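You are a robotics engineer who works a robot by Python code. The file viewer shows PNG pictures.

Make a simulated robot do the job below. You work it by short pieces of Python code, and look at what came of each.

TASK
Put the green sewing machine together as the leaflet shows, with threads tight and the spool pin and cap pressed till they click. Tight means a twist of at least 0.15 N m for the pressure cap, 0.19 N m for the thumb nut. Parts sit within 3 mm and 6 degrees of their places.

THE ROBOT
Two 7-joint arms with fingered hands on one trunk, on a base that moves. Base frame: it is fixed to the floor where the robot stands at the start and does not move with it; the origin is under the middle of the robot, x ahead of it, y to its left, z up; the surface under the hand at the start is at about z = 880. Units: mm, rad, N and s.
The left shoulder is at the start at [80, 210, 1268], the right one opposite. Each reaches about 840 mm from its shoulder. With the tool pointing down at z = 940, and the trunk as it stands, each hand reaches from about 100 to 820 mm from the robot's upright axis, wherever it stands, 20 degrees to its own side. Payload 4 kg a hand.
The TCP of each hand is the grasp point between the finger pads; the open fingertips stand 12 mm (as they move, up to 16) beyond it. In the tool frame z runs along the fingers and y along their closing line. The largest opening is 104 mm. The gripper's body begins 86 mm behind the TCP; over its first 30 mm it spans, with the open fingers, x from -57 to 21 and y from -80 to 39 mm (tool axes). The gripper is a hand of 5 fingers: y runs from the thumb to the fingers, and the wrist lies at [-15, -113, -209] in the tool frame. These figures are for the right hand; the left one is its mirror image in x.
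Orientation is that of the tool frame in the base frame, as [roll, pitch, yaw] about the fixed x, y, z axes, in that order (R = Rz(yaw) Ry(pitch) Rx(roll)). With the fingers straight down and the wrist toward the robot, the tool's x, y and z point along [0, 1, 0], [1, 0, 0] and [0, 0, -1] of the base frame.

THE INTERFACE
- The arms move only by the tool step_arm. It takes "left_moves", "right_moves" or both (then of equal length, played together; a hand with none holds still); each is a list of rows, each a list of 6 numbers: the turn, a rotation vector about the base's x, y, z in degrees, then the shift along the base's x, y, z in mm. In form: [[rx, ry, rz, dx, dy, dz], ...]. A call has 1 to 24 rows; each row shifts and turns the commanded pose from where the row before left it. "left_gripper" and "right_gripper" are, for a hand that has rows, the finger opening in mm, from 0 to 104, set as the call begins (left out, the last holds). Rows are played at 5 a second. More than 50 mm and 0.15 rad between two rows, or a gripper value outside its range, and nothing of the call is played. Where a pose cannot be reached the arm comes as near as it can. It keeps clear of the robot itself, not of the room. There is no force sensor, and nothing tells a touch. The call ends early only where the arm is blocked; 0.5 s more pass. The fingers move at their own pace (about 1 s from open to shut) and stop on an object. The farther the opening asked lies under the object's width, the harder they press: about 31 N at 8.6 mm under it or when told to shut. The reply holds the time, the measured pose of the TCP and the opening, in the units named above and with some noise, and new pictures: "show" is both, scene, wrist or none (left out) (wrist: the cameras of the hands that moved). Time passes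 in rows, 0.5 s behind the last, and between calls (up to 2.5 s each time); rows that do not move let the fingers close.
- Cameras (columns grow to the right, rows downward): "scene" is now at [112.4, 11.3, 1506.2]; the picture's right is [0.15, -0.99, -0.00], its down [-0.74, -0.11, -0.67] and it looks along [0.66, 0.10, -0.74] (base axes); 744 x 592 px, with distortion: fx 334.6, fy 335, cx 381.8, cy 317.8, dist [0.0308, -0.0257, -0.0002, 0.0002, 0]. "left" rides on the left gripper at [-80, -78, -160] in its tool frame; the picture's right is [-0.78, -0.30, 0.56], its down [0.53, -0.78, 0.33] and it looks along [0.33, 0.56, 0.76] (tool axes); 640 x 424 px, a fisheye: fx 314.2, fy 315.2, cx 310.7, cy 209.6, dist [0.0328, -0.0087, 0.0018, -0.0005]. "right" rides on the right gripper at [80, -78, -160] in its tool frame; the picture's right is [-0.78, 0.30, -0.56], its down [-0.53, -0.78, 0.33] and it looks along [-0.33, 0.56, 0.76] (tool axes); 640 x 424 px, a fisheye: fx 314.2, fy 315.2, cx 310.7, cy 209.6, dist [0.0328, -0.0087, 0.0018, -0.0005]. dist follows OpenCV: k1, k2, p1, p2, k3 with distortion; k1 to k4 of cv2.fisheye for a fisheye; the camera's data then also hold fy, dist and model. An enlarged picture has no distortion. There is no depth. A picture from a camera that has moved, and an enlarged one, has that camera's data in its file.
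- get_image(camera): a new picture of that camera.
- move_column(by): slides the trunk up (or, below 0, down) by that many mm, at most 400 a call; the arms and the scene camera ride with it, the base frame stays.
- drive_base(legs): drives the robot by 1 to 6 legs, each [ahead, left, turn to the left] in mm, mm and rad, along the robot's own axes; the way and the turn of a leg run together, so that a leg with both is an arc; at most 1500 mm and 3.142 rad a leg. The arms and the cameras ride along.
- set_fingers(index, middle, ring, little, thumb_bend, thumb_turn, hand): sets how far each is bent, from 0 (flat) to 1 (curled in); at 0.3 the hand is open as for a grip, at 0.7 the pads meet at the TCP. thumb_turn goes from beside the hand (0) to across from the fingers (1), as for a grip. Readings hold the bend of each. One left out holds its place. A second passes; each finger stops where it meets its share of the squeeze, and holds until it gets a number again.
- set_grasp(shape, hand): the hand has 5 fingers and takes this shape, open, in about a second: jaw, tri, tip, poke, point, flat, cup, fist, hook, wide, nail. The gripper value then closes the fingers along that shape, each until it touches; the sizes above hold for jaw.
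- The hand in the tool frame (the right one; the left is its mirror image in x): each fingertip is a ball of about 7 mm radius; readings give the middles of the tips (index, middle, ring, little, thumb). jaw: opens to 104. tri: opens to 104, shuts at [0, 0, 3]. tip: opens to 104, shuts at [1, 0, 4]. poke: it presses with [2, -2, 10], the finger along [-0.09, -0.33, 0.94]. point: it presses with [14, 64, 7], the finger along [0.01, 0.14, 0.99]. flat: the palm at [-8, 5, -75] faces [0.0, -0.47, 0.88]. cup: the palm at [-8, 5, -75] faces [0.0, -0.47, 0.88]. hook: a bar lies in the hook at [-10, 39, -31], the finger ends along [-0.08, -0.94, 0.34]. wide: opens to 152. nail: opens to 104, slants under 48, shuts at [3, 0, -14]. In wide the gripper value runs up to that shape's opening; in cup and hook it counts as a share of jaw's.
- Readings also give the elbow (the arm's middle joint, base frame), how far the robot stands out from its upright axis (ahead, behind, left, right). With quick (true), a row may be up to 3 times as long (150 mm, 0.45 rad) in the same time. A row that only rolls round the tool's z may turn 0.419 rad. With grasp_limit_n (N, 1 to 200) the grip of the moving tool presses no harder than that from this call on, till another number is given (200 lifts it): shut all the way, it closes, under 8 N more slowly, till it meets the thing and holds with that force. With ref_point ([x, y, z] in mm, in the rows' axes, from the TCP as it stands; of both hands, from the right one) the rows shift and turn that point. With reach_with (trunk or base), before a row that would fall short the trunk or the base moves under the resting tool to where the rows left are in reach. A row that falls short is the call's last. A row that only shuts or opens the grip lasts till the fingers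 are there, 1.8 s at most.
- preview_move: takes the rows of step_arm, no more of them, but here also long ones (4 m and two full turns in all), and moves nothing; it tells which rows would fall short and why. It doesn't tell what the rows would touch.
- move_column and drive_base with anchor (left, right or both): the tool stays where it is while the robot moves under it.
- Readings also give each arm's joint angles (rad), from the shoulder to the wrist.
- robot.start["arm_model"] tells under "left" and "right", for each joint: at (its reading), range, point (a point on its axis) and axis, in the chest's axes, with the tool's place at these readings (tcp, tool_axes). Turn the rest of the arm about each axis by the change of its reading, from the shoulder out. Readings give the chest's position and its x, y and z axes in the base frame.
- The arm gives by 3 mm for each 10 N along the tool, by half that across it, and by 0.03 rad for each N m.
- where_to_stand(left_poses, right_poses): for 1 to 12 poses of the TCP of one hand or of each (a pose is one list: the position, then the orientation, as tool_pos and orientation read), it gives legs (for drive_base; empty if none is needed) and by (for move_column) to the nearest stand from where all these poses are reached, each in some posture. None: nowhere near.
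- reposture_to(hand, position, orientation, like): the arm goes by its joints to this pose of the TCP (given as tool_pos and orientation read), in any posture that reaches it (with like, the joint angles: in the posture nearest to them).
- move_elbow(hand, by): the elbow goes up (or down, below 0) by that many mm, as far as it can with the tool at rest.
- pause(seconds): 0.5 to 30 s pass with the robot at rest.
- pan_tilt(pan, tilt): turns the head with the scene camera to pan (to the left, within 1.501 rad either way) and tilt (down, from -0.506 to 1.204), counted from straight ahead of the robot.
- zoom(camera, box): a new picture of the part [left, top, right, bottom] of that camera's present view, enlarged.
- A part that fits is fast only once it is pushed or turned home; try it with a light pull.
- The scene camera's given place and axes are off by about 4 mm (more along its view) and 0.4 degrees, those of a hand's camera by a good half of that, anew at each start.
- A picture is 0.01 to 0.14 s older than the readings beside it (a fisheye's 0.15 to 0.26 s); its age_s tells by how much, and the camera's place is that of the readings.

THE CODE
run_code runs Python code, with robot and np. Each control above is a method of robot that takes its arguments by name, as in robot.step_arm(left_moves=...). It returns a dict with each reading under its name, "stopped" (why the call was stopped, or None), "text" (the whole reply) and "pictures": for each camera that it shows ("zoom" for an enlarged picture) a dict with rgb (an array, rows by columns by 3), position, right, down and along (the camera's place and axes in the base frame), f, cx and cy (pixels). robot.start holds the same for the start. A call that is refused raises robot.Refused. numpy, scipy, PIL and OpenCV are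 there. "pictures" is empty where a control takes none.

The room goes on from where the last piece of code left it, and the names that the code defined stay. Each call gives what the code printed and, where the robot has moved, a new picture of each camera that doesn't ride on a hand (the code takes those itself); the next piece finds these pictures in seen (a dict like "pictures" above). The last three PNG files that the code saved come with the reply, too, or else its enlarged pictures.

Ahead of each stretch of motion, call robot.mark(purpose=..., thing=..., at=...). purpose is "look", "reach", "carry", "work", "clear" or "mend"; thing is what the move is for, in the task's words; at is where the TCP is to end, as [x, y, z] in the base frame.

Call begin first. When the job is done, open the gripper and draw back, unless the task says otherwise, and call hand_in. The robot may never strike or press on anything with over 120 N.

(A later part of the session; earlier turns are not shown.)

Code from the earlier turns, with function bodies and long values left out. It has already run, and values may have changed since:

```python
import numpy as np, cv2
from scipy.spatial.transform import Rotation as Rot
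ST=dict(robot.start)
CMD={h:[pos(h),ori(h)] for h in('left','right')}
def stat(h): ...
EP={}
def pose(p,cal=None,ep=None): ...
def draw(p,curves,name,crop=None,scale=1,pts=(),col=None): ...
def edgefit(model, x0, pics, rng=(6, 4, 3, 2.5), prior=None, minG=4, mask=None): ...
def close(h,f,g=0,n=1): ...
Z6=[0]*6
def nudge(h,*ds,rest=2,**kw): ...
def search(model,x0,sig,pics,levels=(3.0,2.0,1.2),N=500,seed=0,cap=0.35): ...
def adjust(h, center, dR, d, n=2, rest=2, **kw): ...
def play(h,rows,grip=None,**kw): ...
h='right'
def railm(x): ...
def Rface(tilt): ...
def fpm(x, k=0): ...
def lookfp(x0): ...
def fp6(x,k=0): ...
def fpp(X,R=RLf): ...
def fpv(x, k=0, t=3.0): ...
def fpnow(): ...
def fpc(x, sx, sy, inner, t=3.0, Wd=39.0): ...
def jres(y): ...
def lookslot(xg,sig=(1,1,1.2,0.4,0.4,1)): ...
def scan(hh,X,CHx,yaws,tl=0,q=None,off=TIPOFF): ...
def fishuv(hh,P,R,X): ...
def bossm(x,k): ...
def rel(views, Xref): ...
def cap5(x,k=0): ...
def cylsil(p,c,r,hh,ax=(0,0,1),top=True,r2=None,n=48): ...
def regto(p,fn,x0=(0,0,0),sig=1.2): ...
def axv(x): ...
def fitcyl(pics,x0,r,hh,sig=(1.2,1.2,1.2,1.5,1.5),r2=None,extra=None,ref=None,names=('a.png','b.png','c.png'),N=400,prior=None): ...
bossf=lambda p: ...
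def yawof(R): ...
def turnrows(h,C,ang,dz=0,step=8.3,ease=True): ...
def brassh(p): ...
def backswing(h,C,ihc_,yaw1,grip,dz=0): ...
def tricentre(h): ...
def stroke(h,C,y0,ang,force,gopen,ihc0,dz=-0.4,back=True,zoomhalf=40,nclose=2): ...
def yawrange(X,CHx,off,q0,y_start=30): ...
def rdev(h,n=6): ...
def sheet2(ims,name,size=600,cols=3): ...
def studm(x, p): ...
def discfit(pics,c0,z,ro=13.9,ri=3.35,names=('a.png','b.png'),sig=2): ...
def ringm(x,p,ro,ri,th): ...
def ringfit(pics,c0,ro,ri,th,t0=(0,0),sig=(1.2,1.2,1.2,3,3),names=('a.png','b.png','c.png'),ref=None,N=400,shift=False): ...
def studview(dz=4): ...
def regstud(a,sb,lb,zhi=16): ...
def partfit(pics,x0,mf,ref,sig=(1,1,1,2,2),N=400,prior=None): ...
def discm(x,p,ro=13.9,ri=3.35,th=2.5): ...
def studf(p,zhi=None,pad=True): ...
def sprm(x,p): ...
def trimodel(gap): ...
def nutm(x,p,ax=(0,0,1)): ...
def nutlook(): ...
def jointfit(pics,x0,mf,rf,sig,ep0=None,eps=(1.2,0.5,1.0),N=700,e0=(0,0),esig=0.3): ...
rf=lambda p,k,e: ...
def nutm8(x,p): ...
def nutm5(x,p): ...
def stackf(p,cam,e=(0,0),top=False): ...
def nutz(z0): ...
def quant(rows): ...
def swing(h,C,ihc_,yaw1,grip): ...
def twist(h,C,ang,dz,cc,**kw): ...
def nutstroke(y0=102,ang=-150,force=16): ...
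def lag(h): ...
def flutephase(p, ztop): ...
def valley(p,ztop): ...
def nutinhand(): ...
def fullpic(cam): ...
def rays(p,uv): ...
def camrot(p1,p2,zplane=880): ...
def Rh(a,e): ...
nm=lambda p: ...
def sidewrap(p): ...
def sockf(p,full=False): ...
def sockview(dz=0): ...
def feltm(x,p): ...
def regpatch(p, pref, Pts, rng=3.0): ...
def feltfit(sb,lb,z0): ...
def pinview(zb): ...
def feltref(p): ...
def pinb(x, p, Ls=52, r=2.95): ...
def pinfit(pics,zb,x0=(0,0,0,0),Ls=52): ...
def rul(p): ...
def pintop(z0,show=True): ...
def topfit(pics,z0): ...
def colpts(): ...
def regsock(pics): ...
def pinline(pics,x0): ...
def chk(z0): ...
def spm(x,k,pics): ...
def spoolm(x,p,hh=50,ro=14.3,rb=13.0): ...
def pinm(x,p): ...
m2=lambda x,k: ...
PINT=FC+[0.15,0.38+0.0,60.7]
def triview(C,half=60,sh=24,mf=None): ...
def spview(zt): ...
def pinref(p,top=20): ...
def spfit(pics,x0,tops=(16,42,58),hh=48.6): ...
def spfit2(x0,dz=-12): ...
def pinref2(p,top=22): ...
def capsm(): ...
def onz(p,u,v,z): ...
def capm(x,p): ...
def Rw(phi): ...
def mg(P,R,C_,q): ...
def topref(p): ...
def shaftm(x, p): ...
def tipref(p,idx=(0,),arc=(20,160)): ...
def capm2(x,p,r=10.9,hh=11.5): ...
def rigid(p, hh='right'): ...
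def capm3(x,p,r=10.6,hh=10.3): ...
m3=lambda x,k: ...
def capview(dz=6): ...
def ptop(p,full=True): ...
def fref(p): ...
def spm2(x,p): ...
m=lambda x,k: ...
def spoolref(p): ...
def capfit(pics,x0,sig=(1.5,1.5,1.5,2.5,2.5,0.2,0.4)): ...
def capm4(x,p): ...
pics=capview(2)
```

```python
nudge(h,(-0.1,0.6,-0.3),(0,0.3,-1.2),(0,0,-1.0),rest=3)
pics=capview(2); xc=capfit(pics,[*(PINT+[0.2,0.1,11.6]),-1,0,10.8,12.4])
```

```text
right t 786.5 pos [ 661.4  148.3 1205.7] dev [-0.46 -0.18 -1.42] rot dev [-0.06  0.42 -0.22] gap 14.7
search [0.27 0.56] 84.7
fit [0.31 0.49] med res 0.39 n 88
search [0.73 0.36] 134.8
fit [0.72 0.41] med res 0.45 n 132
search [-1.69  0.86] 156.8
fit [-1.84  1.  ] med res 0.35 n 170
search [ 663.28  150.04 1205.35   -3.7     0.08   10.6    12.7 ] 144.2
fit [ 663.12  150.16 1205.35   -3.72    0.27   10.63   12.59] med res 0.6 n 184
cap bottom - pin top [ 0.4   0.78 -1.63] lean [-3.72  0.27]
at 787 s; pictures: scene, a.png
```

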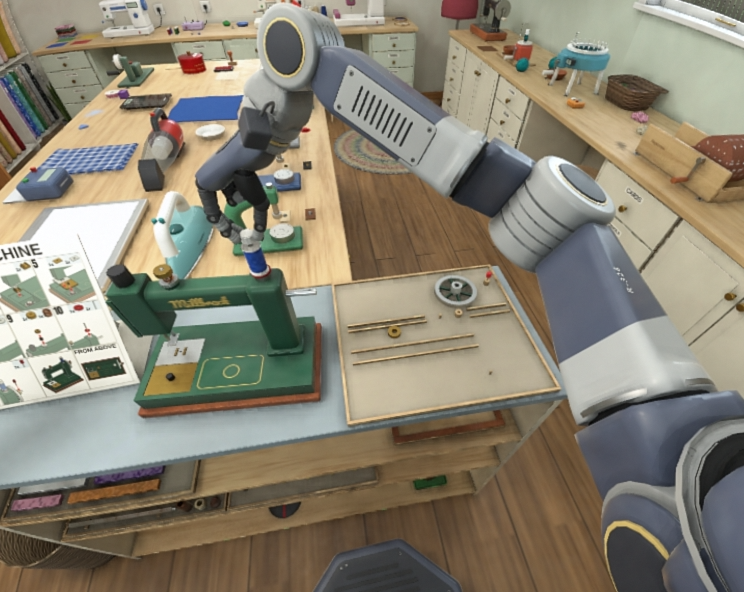

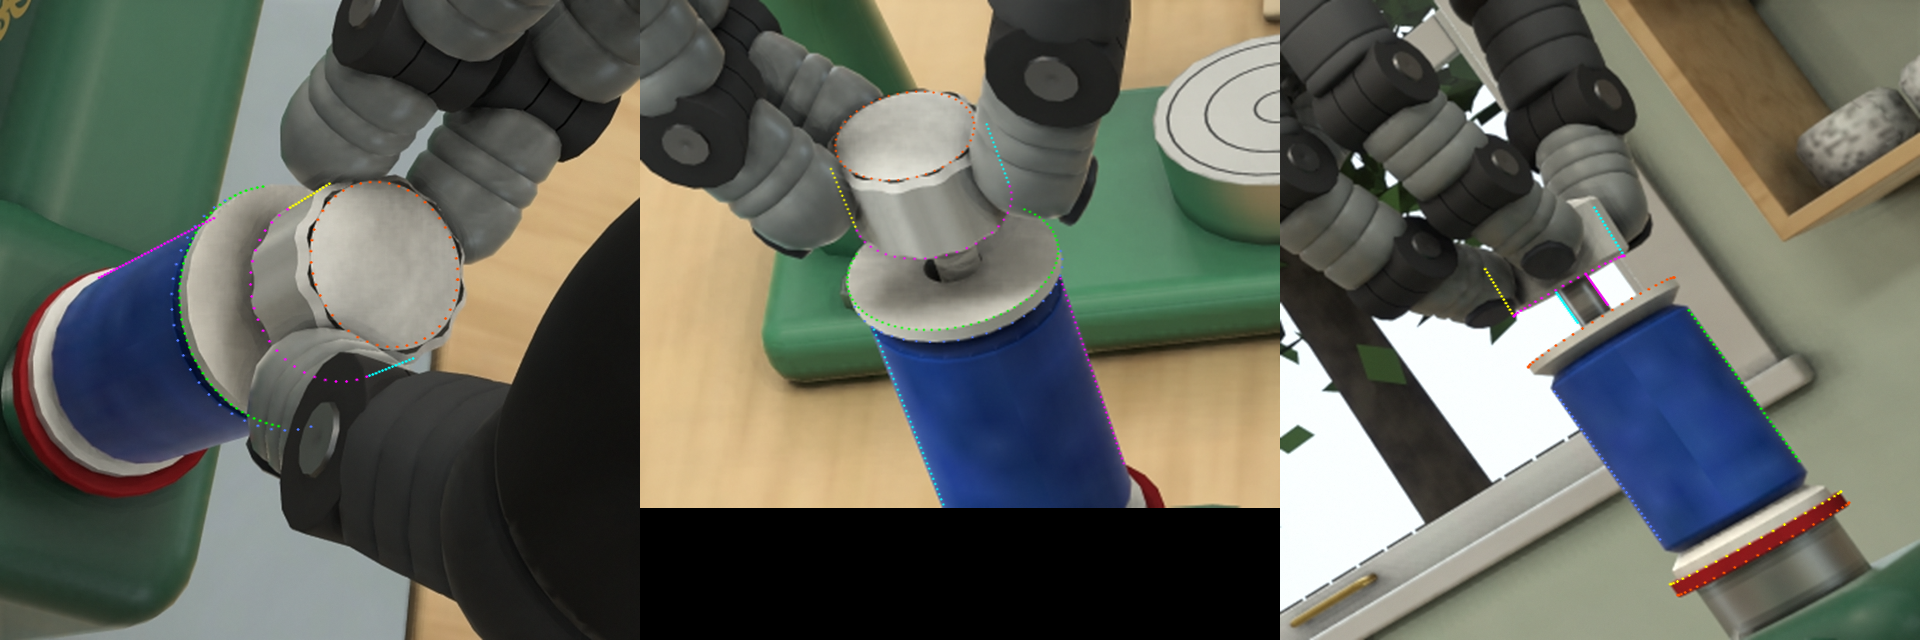

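```python
robot.mark(purpose='work',thing='white spool cap',at=[662,148,1196])
adjust(h,PINT+[0.4,0.6,-1.6],Rot.from_rotvec(np.radians([0,2.2,0])).as_matrix(),[0,-0.15,-4.0],n=3,rest=3)
pics=capview(0); xc=capfit(pics,[*(PINT+[0.2,0.4,7.2]),-1,0,10.8,12.4])
```

```text
right t 787.9 pos [ 662.5  148.7 1201. ] dev [ 0.15  0.37 -2.2 ] rot dev [ 0.05 -0.03 -0.21] gap 14.4
search [-0.66  0.12] 88.3
fit [-0.66  0.03] med res 0.49 n 88
search [ 0.74 -0.99] 125.5
fit [ 0.71 -1.2 ] med res 0.62 n 123
search [-1.75  0.81] 143.5
fit [-1.77  0.96] med res 0.49 n 158
search [ 663.61  149.63 1204.05    1.48   -0.26   10.69   12.42] 147.8
fit [ 663.49  149.61 1204.18    1.44    0.22   10.71   12.31] med res 0.61 n 188
cap bottom - pin top [-0.36  0.23 -2.54] lean [1.44 0.22]
at 788 s; pictures: scene, a.png
```

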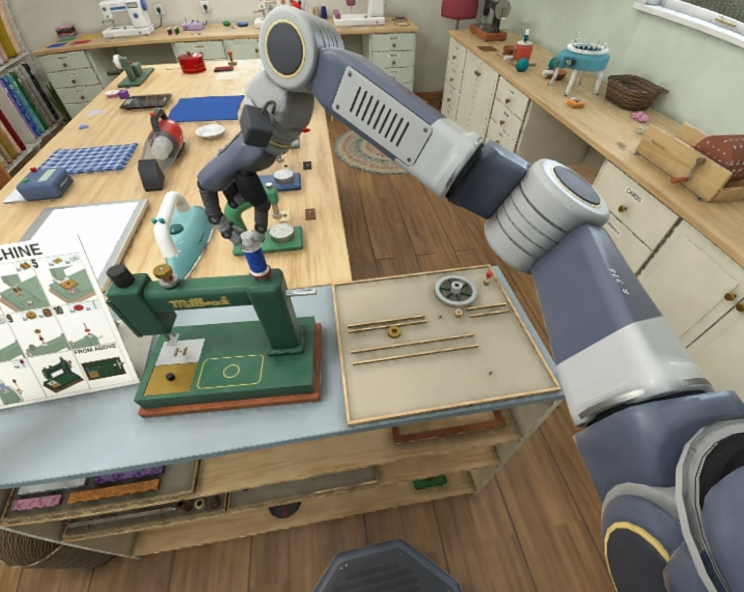

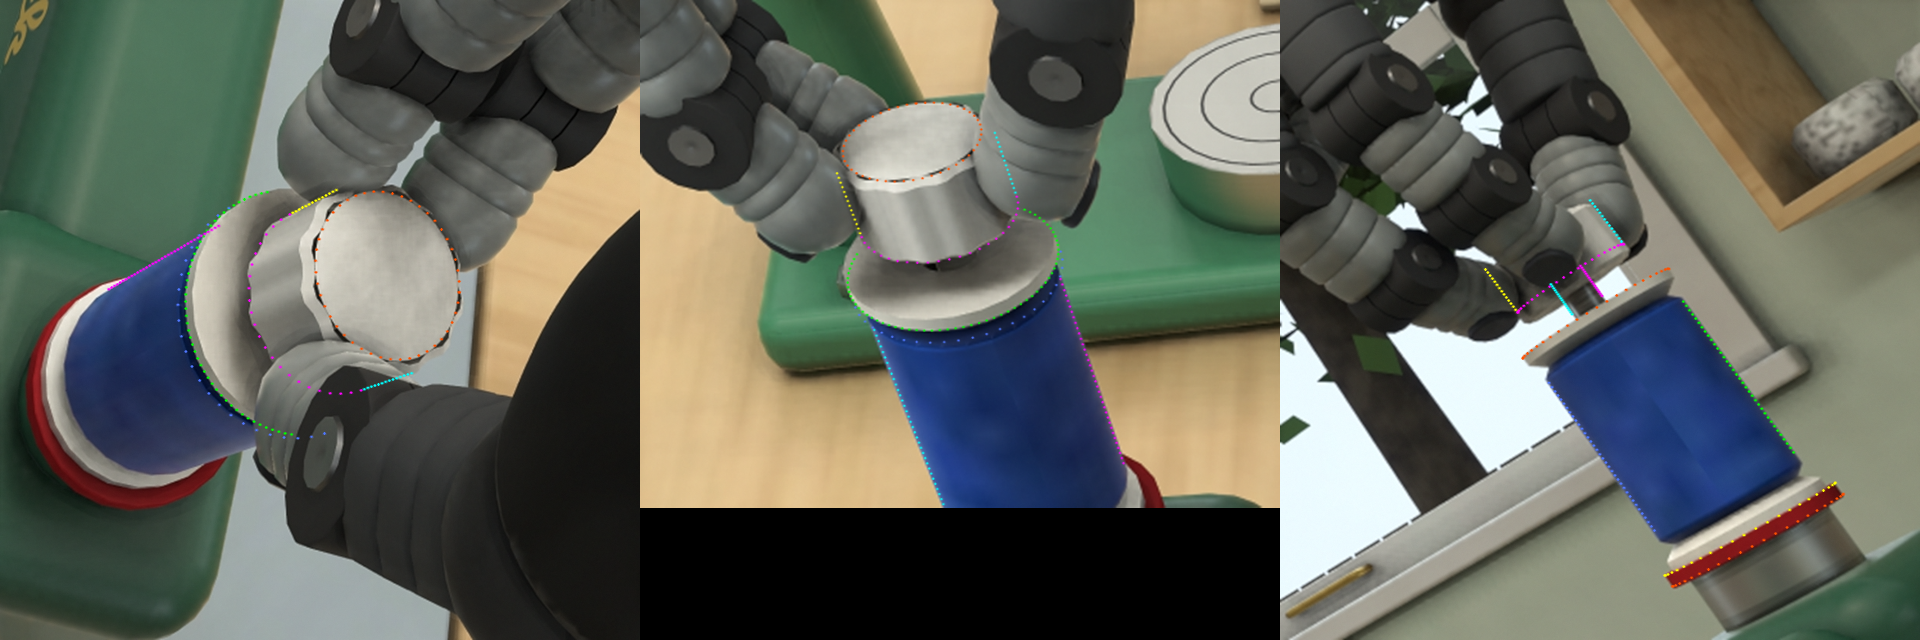

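```python
def capfit(pics,x0,sig=(0.6,0.6,1.5,1.5,1.5,0.1,0.15)):
    for p_,s_,e_ in zip(pics,(2.0,0.25,1.5),((0,0),(0.72,0.41),(0,0))):
        EP[p_['ep']]=np.zeros(6); cv=spoolref(p_); t,R=pose(p_); v=np.mean(np.vstack(cv),0)-t; v/=np.linalg.norm(v); e1=np.cross(v,[0,0,1.]); e1/=np.linalg.norm(e1); e2=np.cross(v,e1)
        mm=lambda x,k:[c-(x[0]*e1+x[1]*e2) for c in cv]
        x=search(mm,e_,[s_,s_],[p_],N=120); x=edgefit(mm,x,[p_],rng=(2,1.5)); EP[p_['ep']]=np.r_[x[0]*e1+x[1]*e2,0,0,0]
    m=lambda x,k:capm4(x,pics[k]); x=search(m,x0,sig,pics,N=500); x=edgefit(m,x,pics,rng=(3,2),prior=[9,9,9,20,20,0.3,0.4])
    sheet2([draw(p_,m(x,k)+spoolref(p_),None) for k,p_ in enumerate(pics)],'a.png',size=640)
    print('cap bottom - pin top',x[:3]-axv(x[3:5])*x[6]-PINT,'lean',x[3:5]); return x
xc=capfit(pics,[*(PINT+[0.2,0.4,7.4]),0,0,10.8,12.4])
close(h,16,n=2)
nudge(h,(0,0,-2),(0,0,-2),rest=3)
pics=capview(-2); xc=capfit(pics,[*(PINT+[0.2,0.4,4]),0,0,10.8,12.4])
```

```text
search [-0.66  0.12] 88.3
fit [-0.66  0.03] med res 0.49 n 88
search [0.77 0.42] 132.4
fit [0.74 0.44] med res 0.48 n 128
search [-1.75  0.81] 143.5
fit [-1.77  0.96] med res 0.49 n 158
search [ 664.22  150.05 1201.99   -1.84   -0.35   10.78   12.41] 133.3
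fit [ 664.35  150.08 1202.01   -1.21   -0.77   10.79   12.52] med res 0.54 n 180
cap bottom - pin top [ 1.07  0.92 -4.91] lean [-1.21 -0.77]
right t 788.7 pos [ 662.8  148.5 1201. ] dev [ 0.45  0.17 -2.2 ] rot dev [ 0.05 -0.03 -0.21] gap 12.8
tips [9.8, 12.2, 4.2] [-0.5, -14.9, 3.1] mid [ 657.75  148.5  1197.64]
right t 789.8 pos [ 662.7  150.2 1197.9] dev [ 0.35  1.87 -1.3 ] rot dev [ 0.05 -0.03 -0.21] gap 12.9
search [-1.19 -0.42] 85.6
fit [-1.14 -0.42] med res 0.4 n 88
search [0.74 0.35] 122.3
fit [0.68 0.44] med res 0.29 n 112
search [-1.48  0.95] 133.7
fit [-1.53  0.95] med res 0.52 n 153
search [ 664.36  149.86 1198.25   -2.03   -0.32   10.74   12.49] 131.1
fit [ 664.3   149.84 1198.3    -0.53    0.63   10.68   12.49] med res 0.58 n 156
cap bottom - pin top [ 0.87  0.38 -8.59] lean [-0.53  0.63]
at 790 s; pictures: scene, a.png
```

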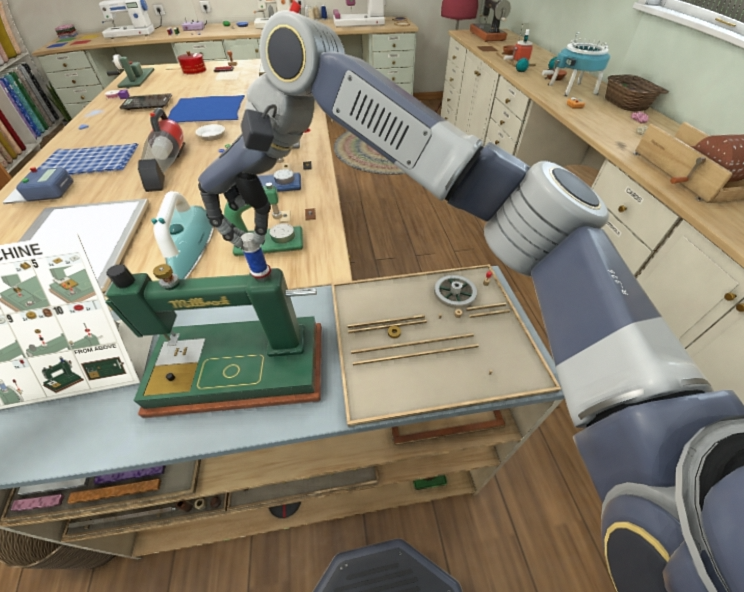

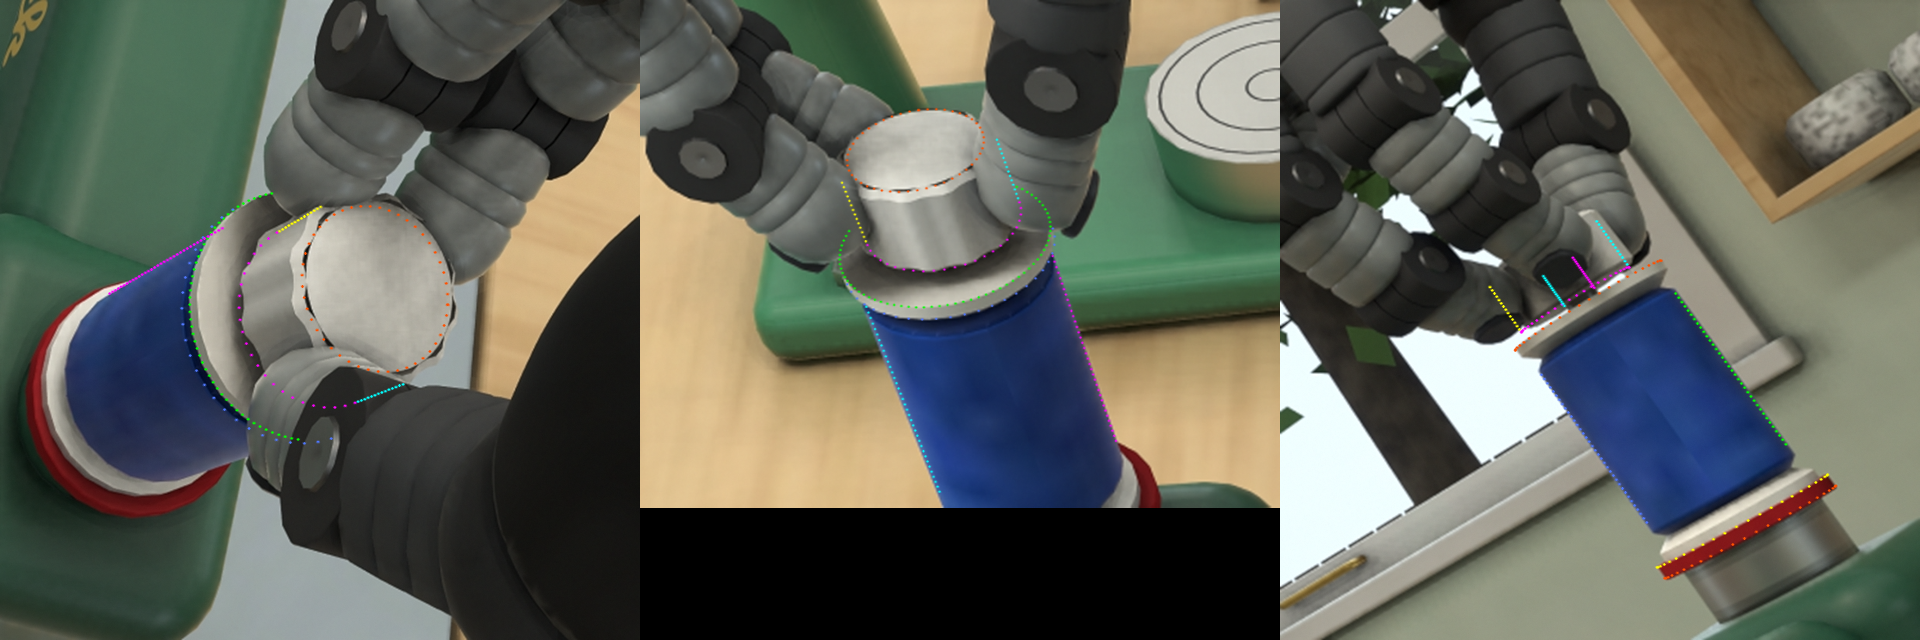

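```python
r=play(h,[[0,0,0,-0.3,0,-1.5],[0,0,0,-0.1,0,-2],[0,0,0,0,0,-2],[0,0,0,0,0,-2]]+[Z6]*3,grip=0,grasp_limit_n=22); stat(h); print(CMD[h][0],ST['right_fingertips'])
pics=capview(-2); xc=capfit(pics,[*(PINT+[0.4,0.4,2.2]),0,0,10.8,12.4]); CP1=pics
```

```text
right t 791.3 pos [ 662.7  149.4 1195.6] dev [0.75 1.07 3.9 ] rot dev [ 0.24 -0.02 -0.28] gap 12.8
[ 661.95  148.33 1191.7 ] [[8.3, 11.5, 4.4], [-8.5, 12.4, 2.9], [-24.9, -3.9, -66.1], [-37.1, -5.1, -71.3], [-0.1, -15.8, 3.8]]
search [0.23 0.15] 82.2
fit [0.23 0.07] med res 0.31 n 81
search [0.82 0.27] 118.9
fit [0.69 0.38] med res 0.41 n 116
search [-1.37  1.05] 133.3
fit [-1.52  1.07] med res 0.46 n 125
search [ 664.56  149.93 1196.82   -0.91    1.59   10.92   12.33] 154.7
fit [ 664.48  149.98 1196.78   -0.6     1.46   10.98   12.39] med res 0.47 n 176
cap bottom - pin top [  1.07   0.34 -10.01] lean [-0.6   1.46]
at 791 s; pictures: scene, a.png
```

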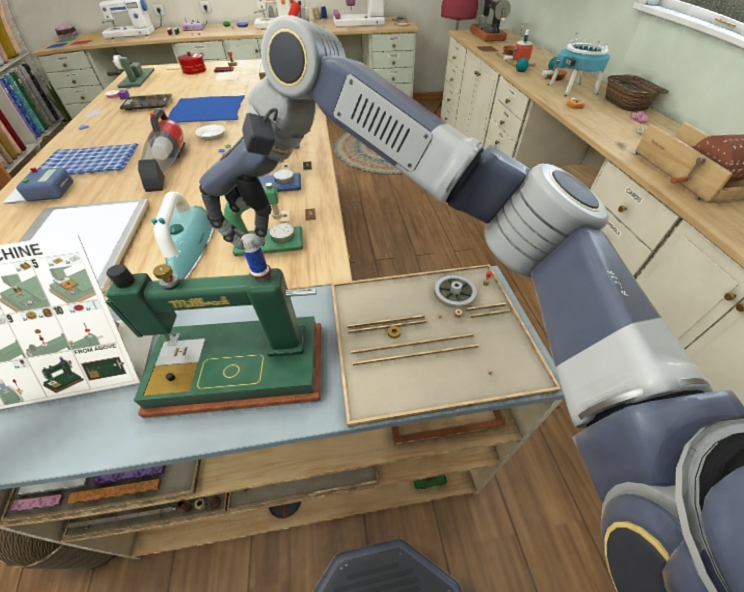

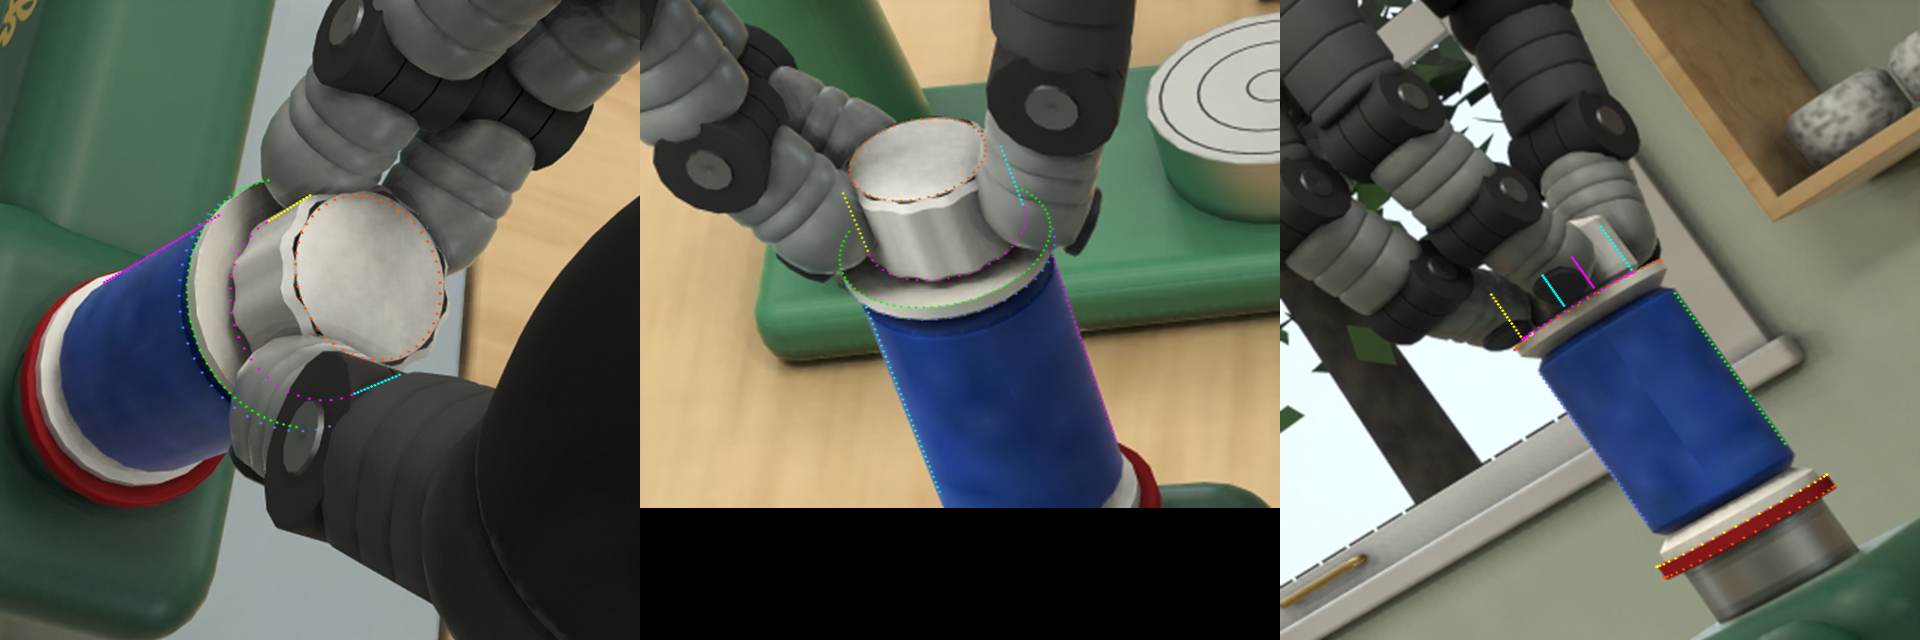

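```python
nudge(h,(0,0,-1.5),(0,0,-1.5),rest=3); print(CMD[h][0],ST['right_fingertips'])
pics=capview(-2); xc=capfit(pics,[*(PINT+[0.8,0.4,2.2]),0,0,10.8,12.4]); CP2=pics
```

```text
right t 792.4 pos [ 662.7  149.6 1195.2] dev [0.75 1.27 6.5 ] rot dev [ 0.29 -0.03 -0.28] gap 12.9
[ 661.95  148.33 1188.7 ] [[8.3, 11.5, 4.4], [-8.5, 12.4, 2.9], [-24.9, -3.9, -66.1], [-37.1, -5.1, -71.3], [-0.1, -15.8, 3.8]]
search [-1.82  1.15] 80.1
fit [-1.75  1.2 ] med res 0.41 n 82
search [0.74 0.3 ] 117.5
fit [0.62 0.38] med res 0.37 n 109
search [-1.51  1.01] 134.5
fit [-1.6   1.02] med res 0.46 n 127
search [ 664.37  150.07 1196.95   -1.44    1.76   10.96   12.57] 162.4
fit [ 664.37  150.07 1196.85   -0.43    1.48   10.91   12.5 ] med res 0.47 n 178
cap bottom - pin top [  0.93   0.42 -10.05] lean [-0.43  1.48]
at 792 s; pictures: scene, a.png
```

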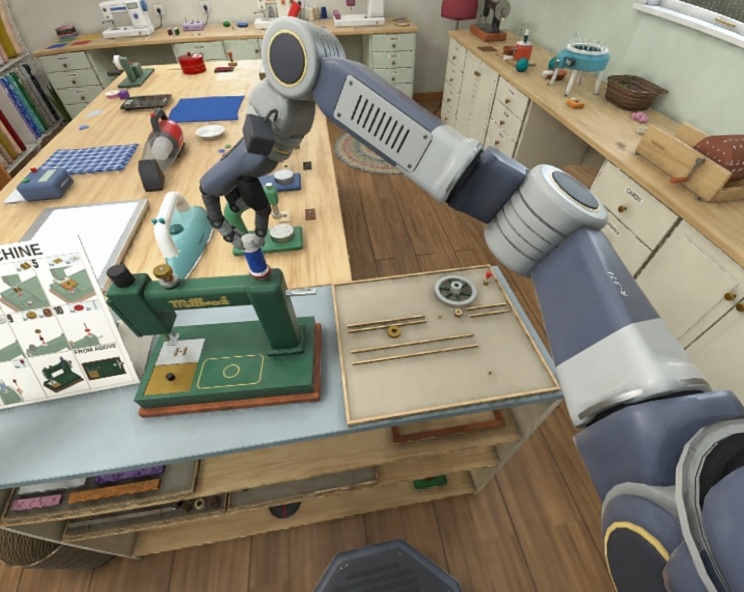

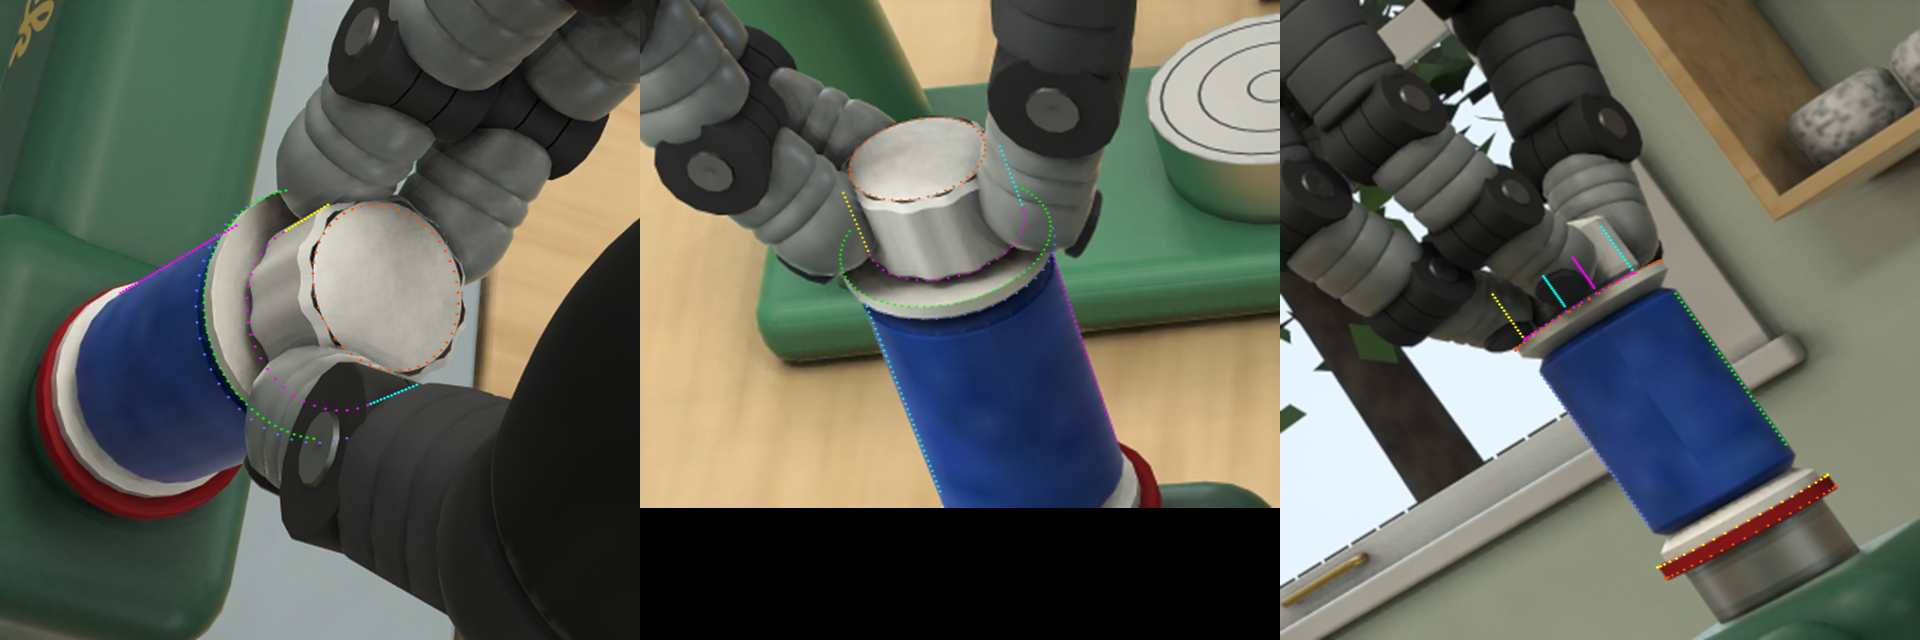

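```python
nudge(h,(0,0,4.5),(0,0,3.5),(0,0,2),(0,0,1.1),rest=4); print(CMD[h][0],ST['right_fingertips'])
pics=capview(-2); xc=capfit(pics,[*(PINT+[0.8,0.4,2.8]),0,0,10.8,12.4]); CP3=pics
```

```text
right t 794.1 pos [ 663.1  150.3 1196.7] dev [ 1.15  1.97 -3.1 ] rot dev [-0.16  0.27 -0.3 ] gap 12.4
[ 661.95  148.33 1199.8 ] [[8.3, 11.5, 4.4], [-7.8, 14.8, 4.1], [-24.9, -3.9, -66.1], [-37.1, -5.1, -71.3], [-0.1, -15.8, 3.8]]
search [ 0.2  -0.33] 81.0
fit [ 0.21 -0.36] med res 0.41 n 84
search [0.75 0.32] 122.0
fit [0.67 0.39] med res 0.43 n 113
search [-1.73  0.48] 138.8
fit [-1.82  0.51] med res 0.58 n 145
search [ 664.45  149.97 1196.84   -2.02    0.8    10.97   12.43] 160.6
fit [ 664.38  150.04 1196.72   -1.55    0.87   11.03   12.27] med res 0.48 n 172
cap bottom - pin top [ 1.17  0.53 -9.96] lean [-1.55  0.87]
at 794 s; pictures: scene, a.png
```

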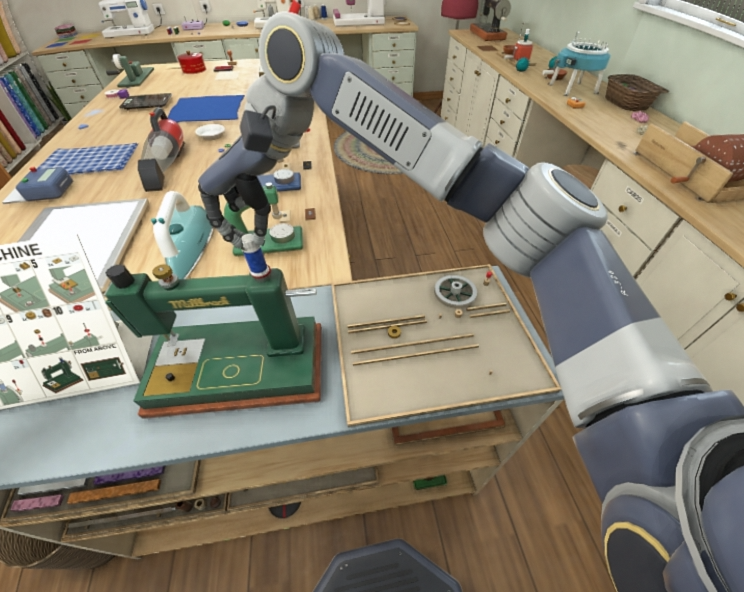

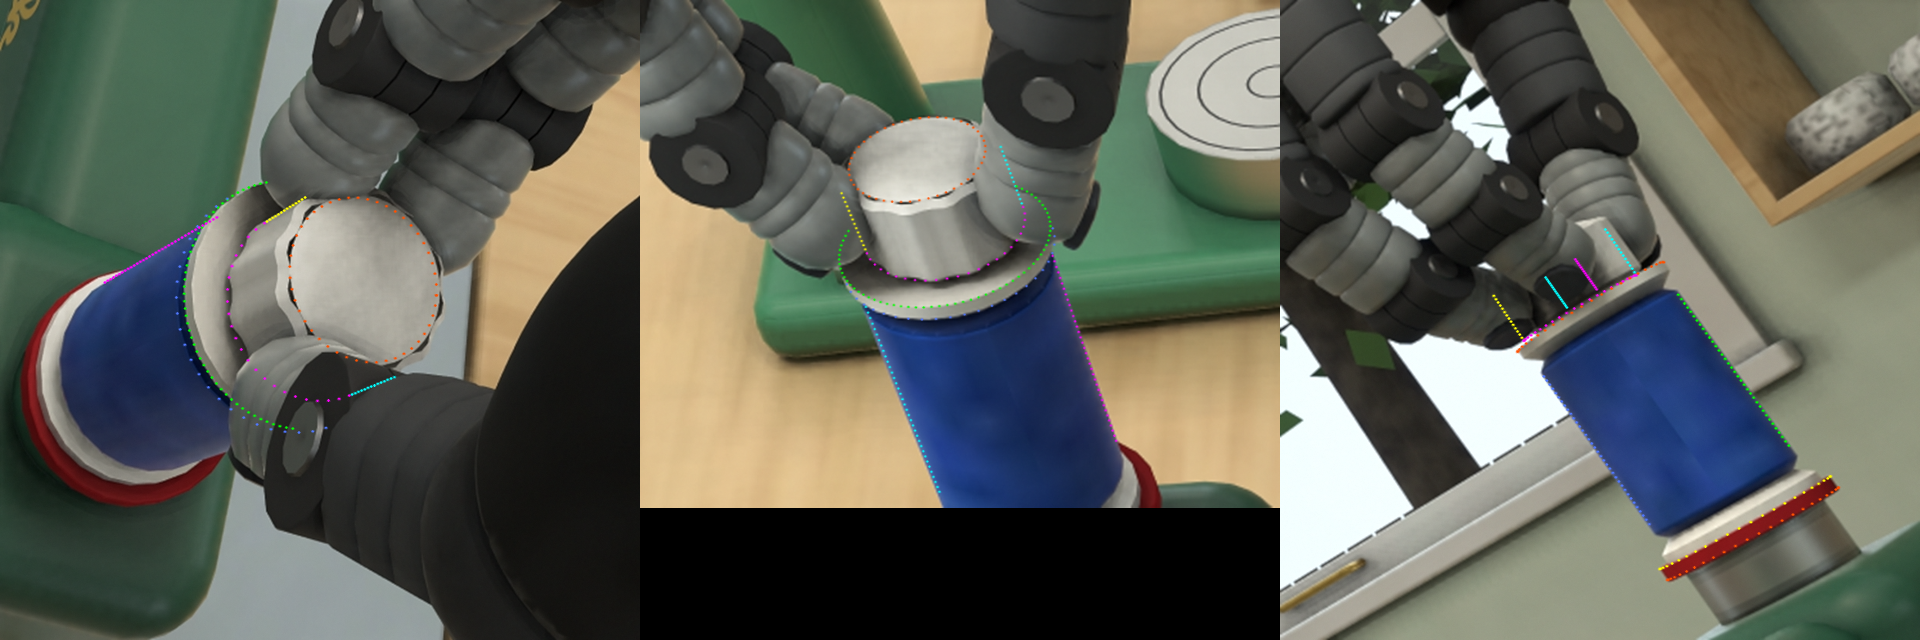

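```python
nudge(h,(0,0,0.9),(0,0,0.9),rest=4); print(CMD[h][0],ST['right_fingertips'])
pics=capview(-2); xc=capfit(pics,[*(PINT+[0.8,0.4,2.8]),0,0,10.8,12.4]); CP4=pics
```

```text
right t 795.4 pos [ 661.6  149.8 1200.3] dev [-0.35  1.47 -1.3 ] rot dev [-0.17  0.45 -0.19] gap 12.3
[ 661.95  148.33 1201.6 ] [[7.5, 13.1, 4.4], [-7.8, 14.8, 4.1], [-24.9, -3.9, -66.1], [-37.1, -5.1, -71.3], [-0.1, -15.8, 3.8]]
search [ 0.37 -0.34] 83.6
fit [ 0.41 -0.28] med res 0.42 n 85
search [0.72 0.39] 129.2
fit [0.72 0.49] med res 0.54 n 129
search [-2.09  0.38] 139.7
fit [-1.95  0.48] med res 0.47 n 158
search [ 664.26  150.17 1200.02   -1.36    3.53   10.98   12.23] 148.6
fit [ 664.34  150.25 1199.97   -0.67    3.08   10.98   12.35] med res 0.67 n 172
cap bottom - pin top [ 0.95  0.27 -6.77] lean [-0.67  3.08]
at 795 s; pictures: scene, a.png
```

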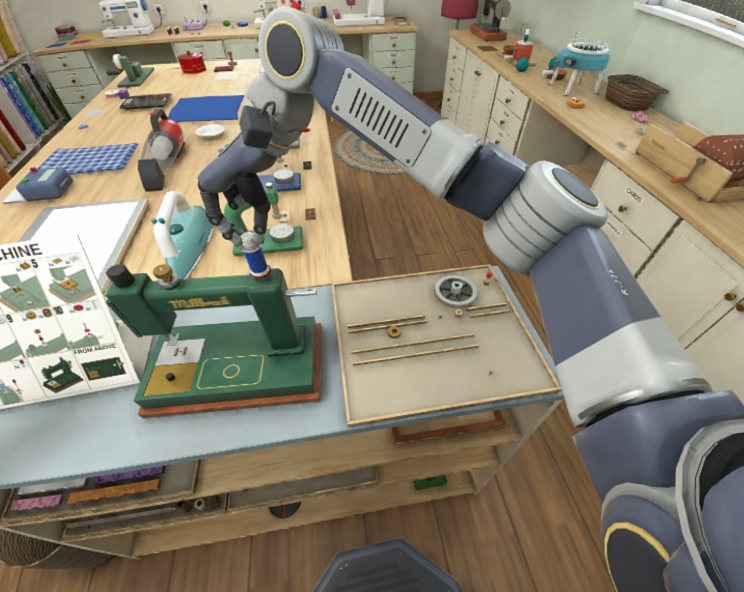

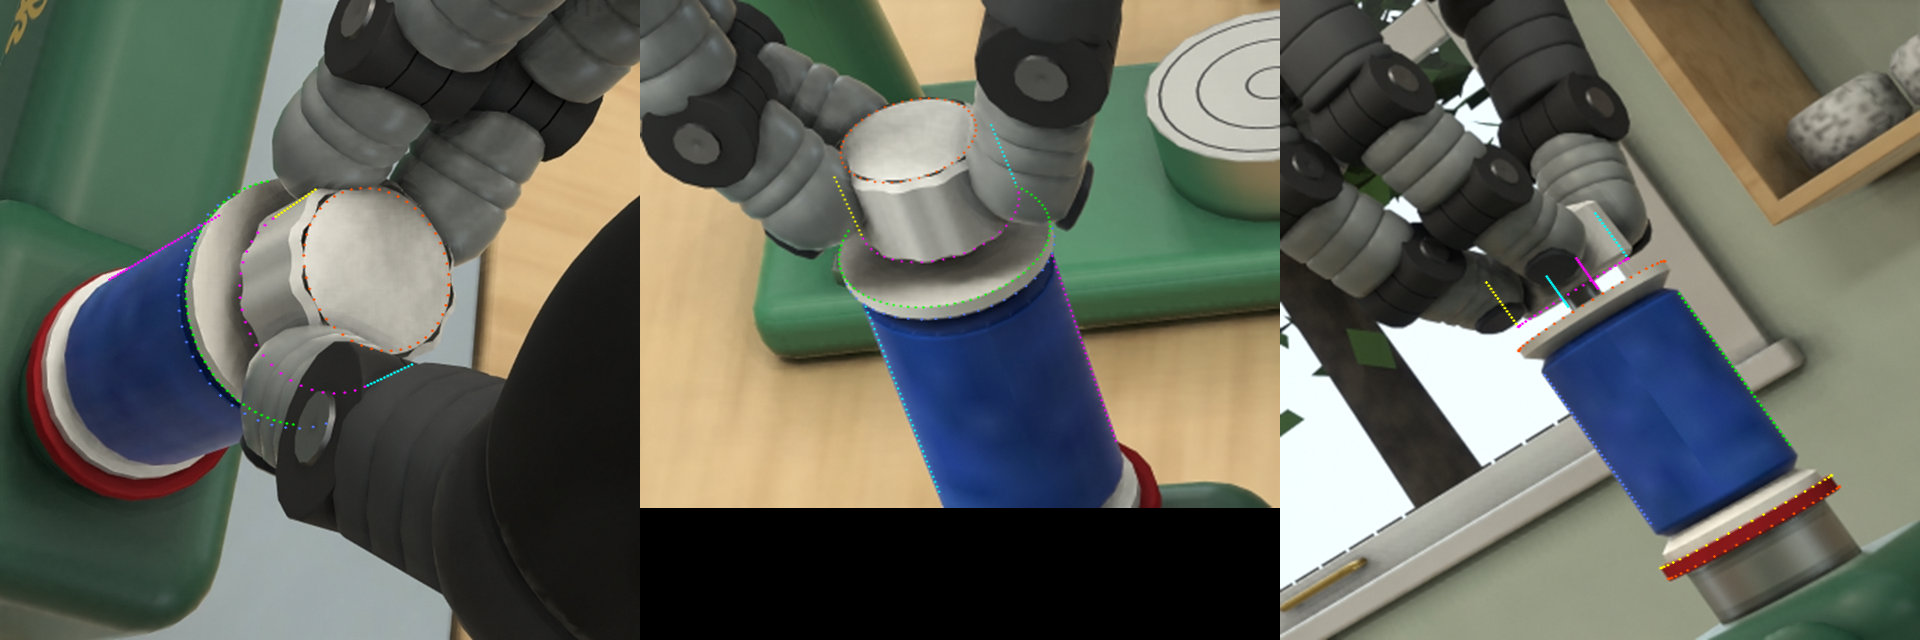

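```python
robot.mark(purpose='mend',thing='white spool cap',at=[662,149,1209])
adjust(h,PINT+[0.9,0.3,-6.8],Rot.from_rotvec(np.radians([1.5,0,0])).as_matrix(),[-0.3,0,9.0],n=3,rest=3); print(CMD[h][0])
pics=capview(2); xc=capfit(pics,[*(PINT+[0.6,0.3,14.2]),0,1,10.8,12.4],sig=(1,1,1.5,1.5,1.5,0.1,0.15))
```

```text
right t 796.7 pos [ 661.4  149.  1209.3] dev [-0.25  1.   -1.3 ] rot dev [-0.17  0.11 -0.12] gap 12.5
[ 661.65  148.   1210.6 ]
search [0.28 1.3 ] 93.8
fit [0.29 1.25] med res 0.28 n 93
search [0.88 0.36] 137.6
fit [0.82 0.45] med res 0.45 n 138
search [-1.66  0.42] 158.9
fit [-1.75  0.39] med res 0.42 n 170
search [ 664.65  149.32 1208.8    -0.27    1.8    10.95   12.14] 128.5
fit [ 664.42  149.28 1209.08   -0.58    1.17   10.94   12.42] med res 0.56 n 160
cap bottom - pin top [ 1.   -0.3   2.26] lean [-0.58  1.17]
at 797 s; pictures: scene, a.png
```

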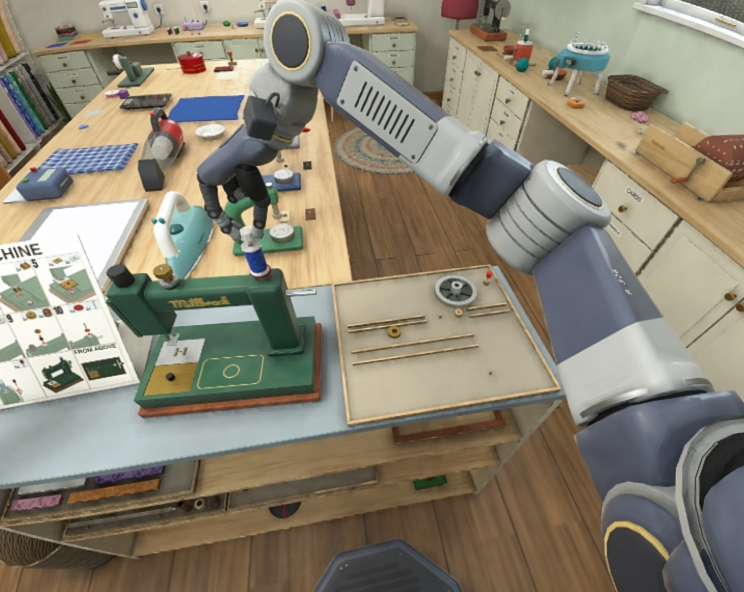

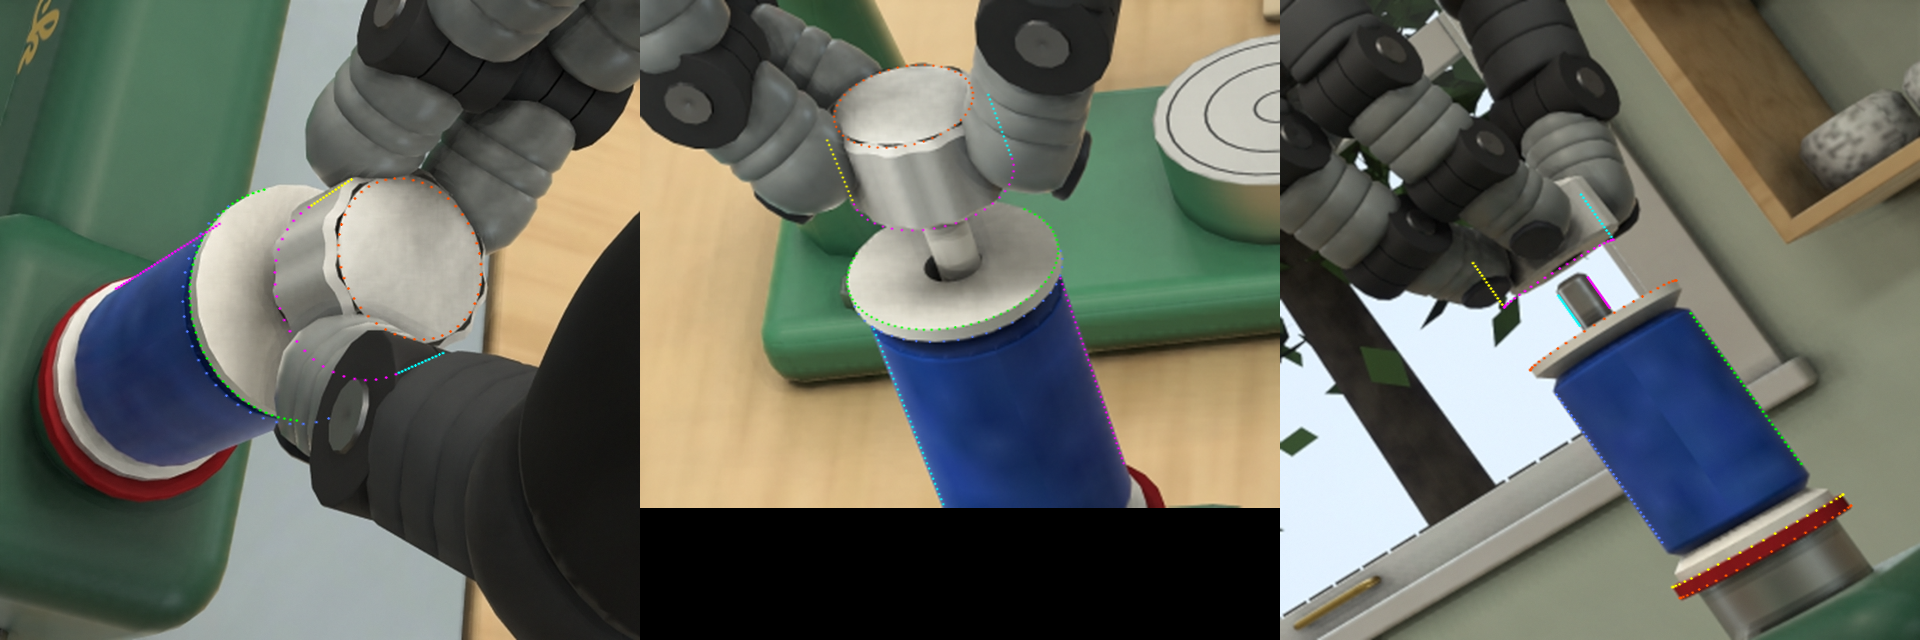

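```python
nudge(h,(0,0.65,-1.2),(0,0.1,-1.5),(0,0,-1.8),rest=3); print(CMD[h][0])
pics=capview(0); xc=capfit(pics,[*(PINT+[0.9,0.4,10.4]),0,1,10.8,12.4],sig=(0.7,0.7,1.5,1.5,1.5,0.1,0.15))
```

```text
right t 798.0 pos [ 661.5  149.2 1206.6] dev [-0.15  0.45  0.5 ] rot dev [-0.11  0.09 -0.12] gap 12.6
[ 661.65  148.75 1206.1 ]
search [-0.19 -0.28] 91.3
fit [-0.14 -0.37] med res 0.33 n 90
search [0.82 0.31] 134.5
fit [0.75 0.38] med res 0.53 n 134
search [-0.73 -0.34] 158.7
fit [-0.84 -0.3 ] med res 0.47 n 170
search [ 663.02  150.4  1207.01    0.63    1.1    10.79   12.38] 136.7
fit [ 662.97  150.34 1207.1     0.33    1.06   10.88   12.49] med res 0.61 n 182
cap bottom - pin top [-0.65  0.79  0.2 ] lean [0.33 1.06]
at 798 s; pictures: scene, a.png
```

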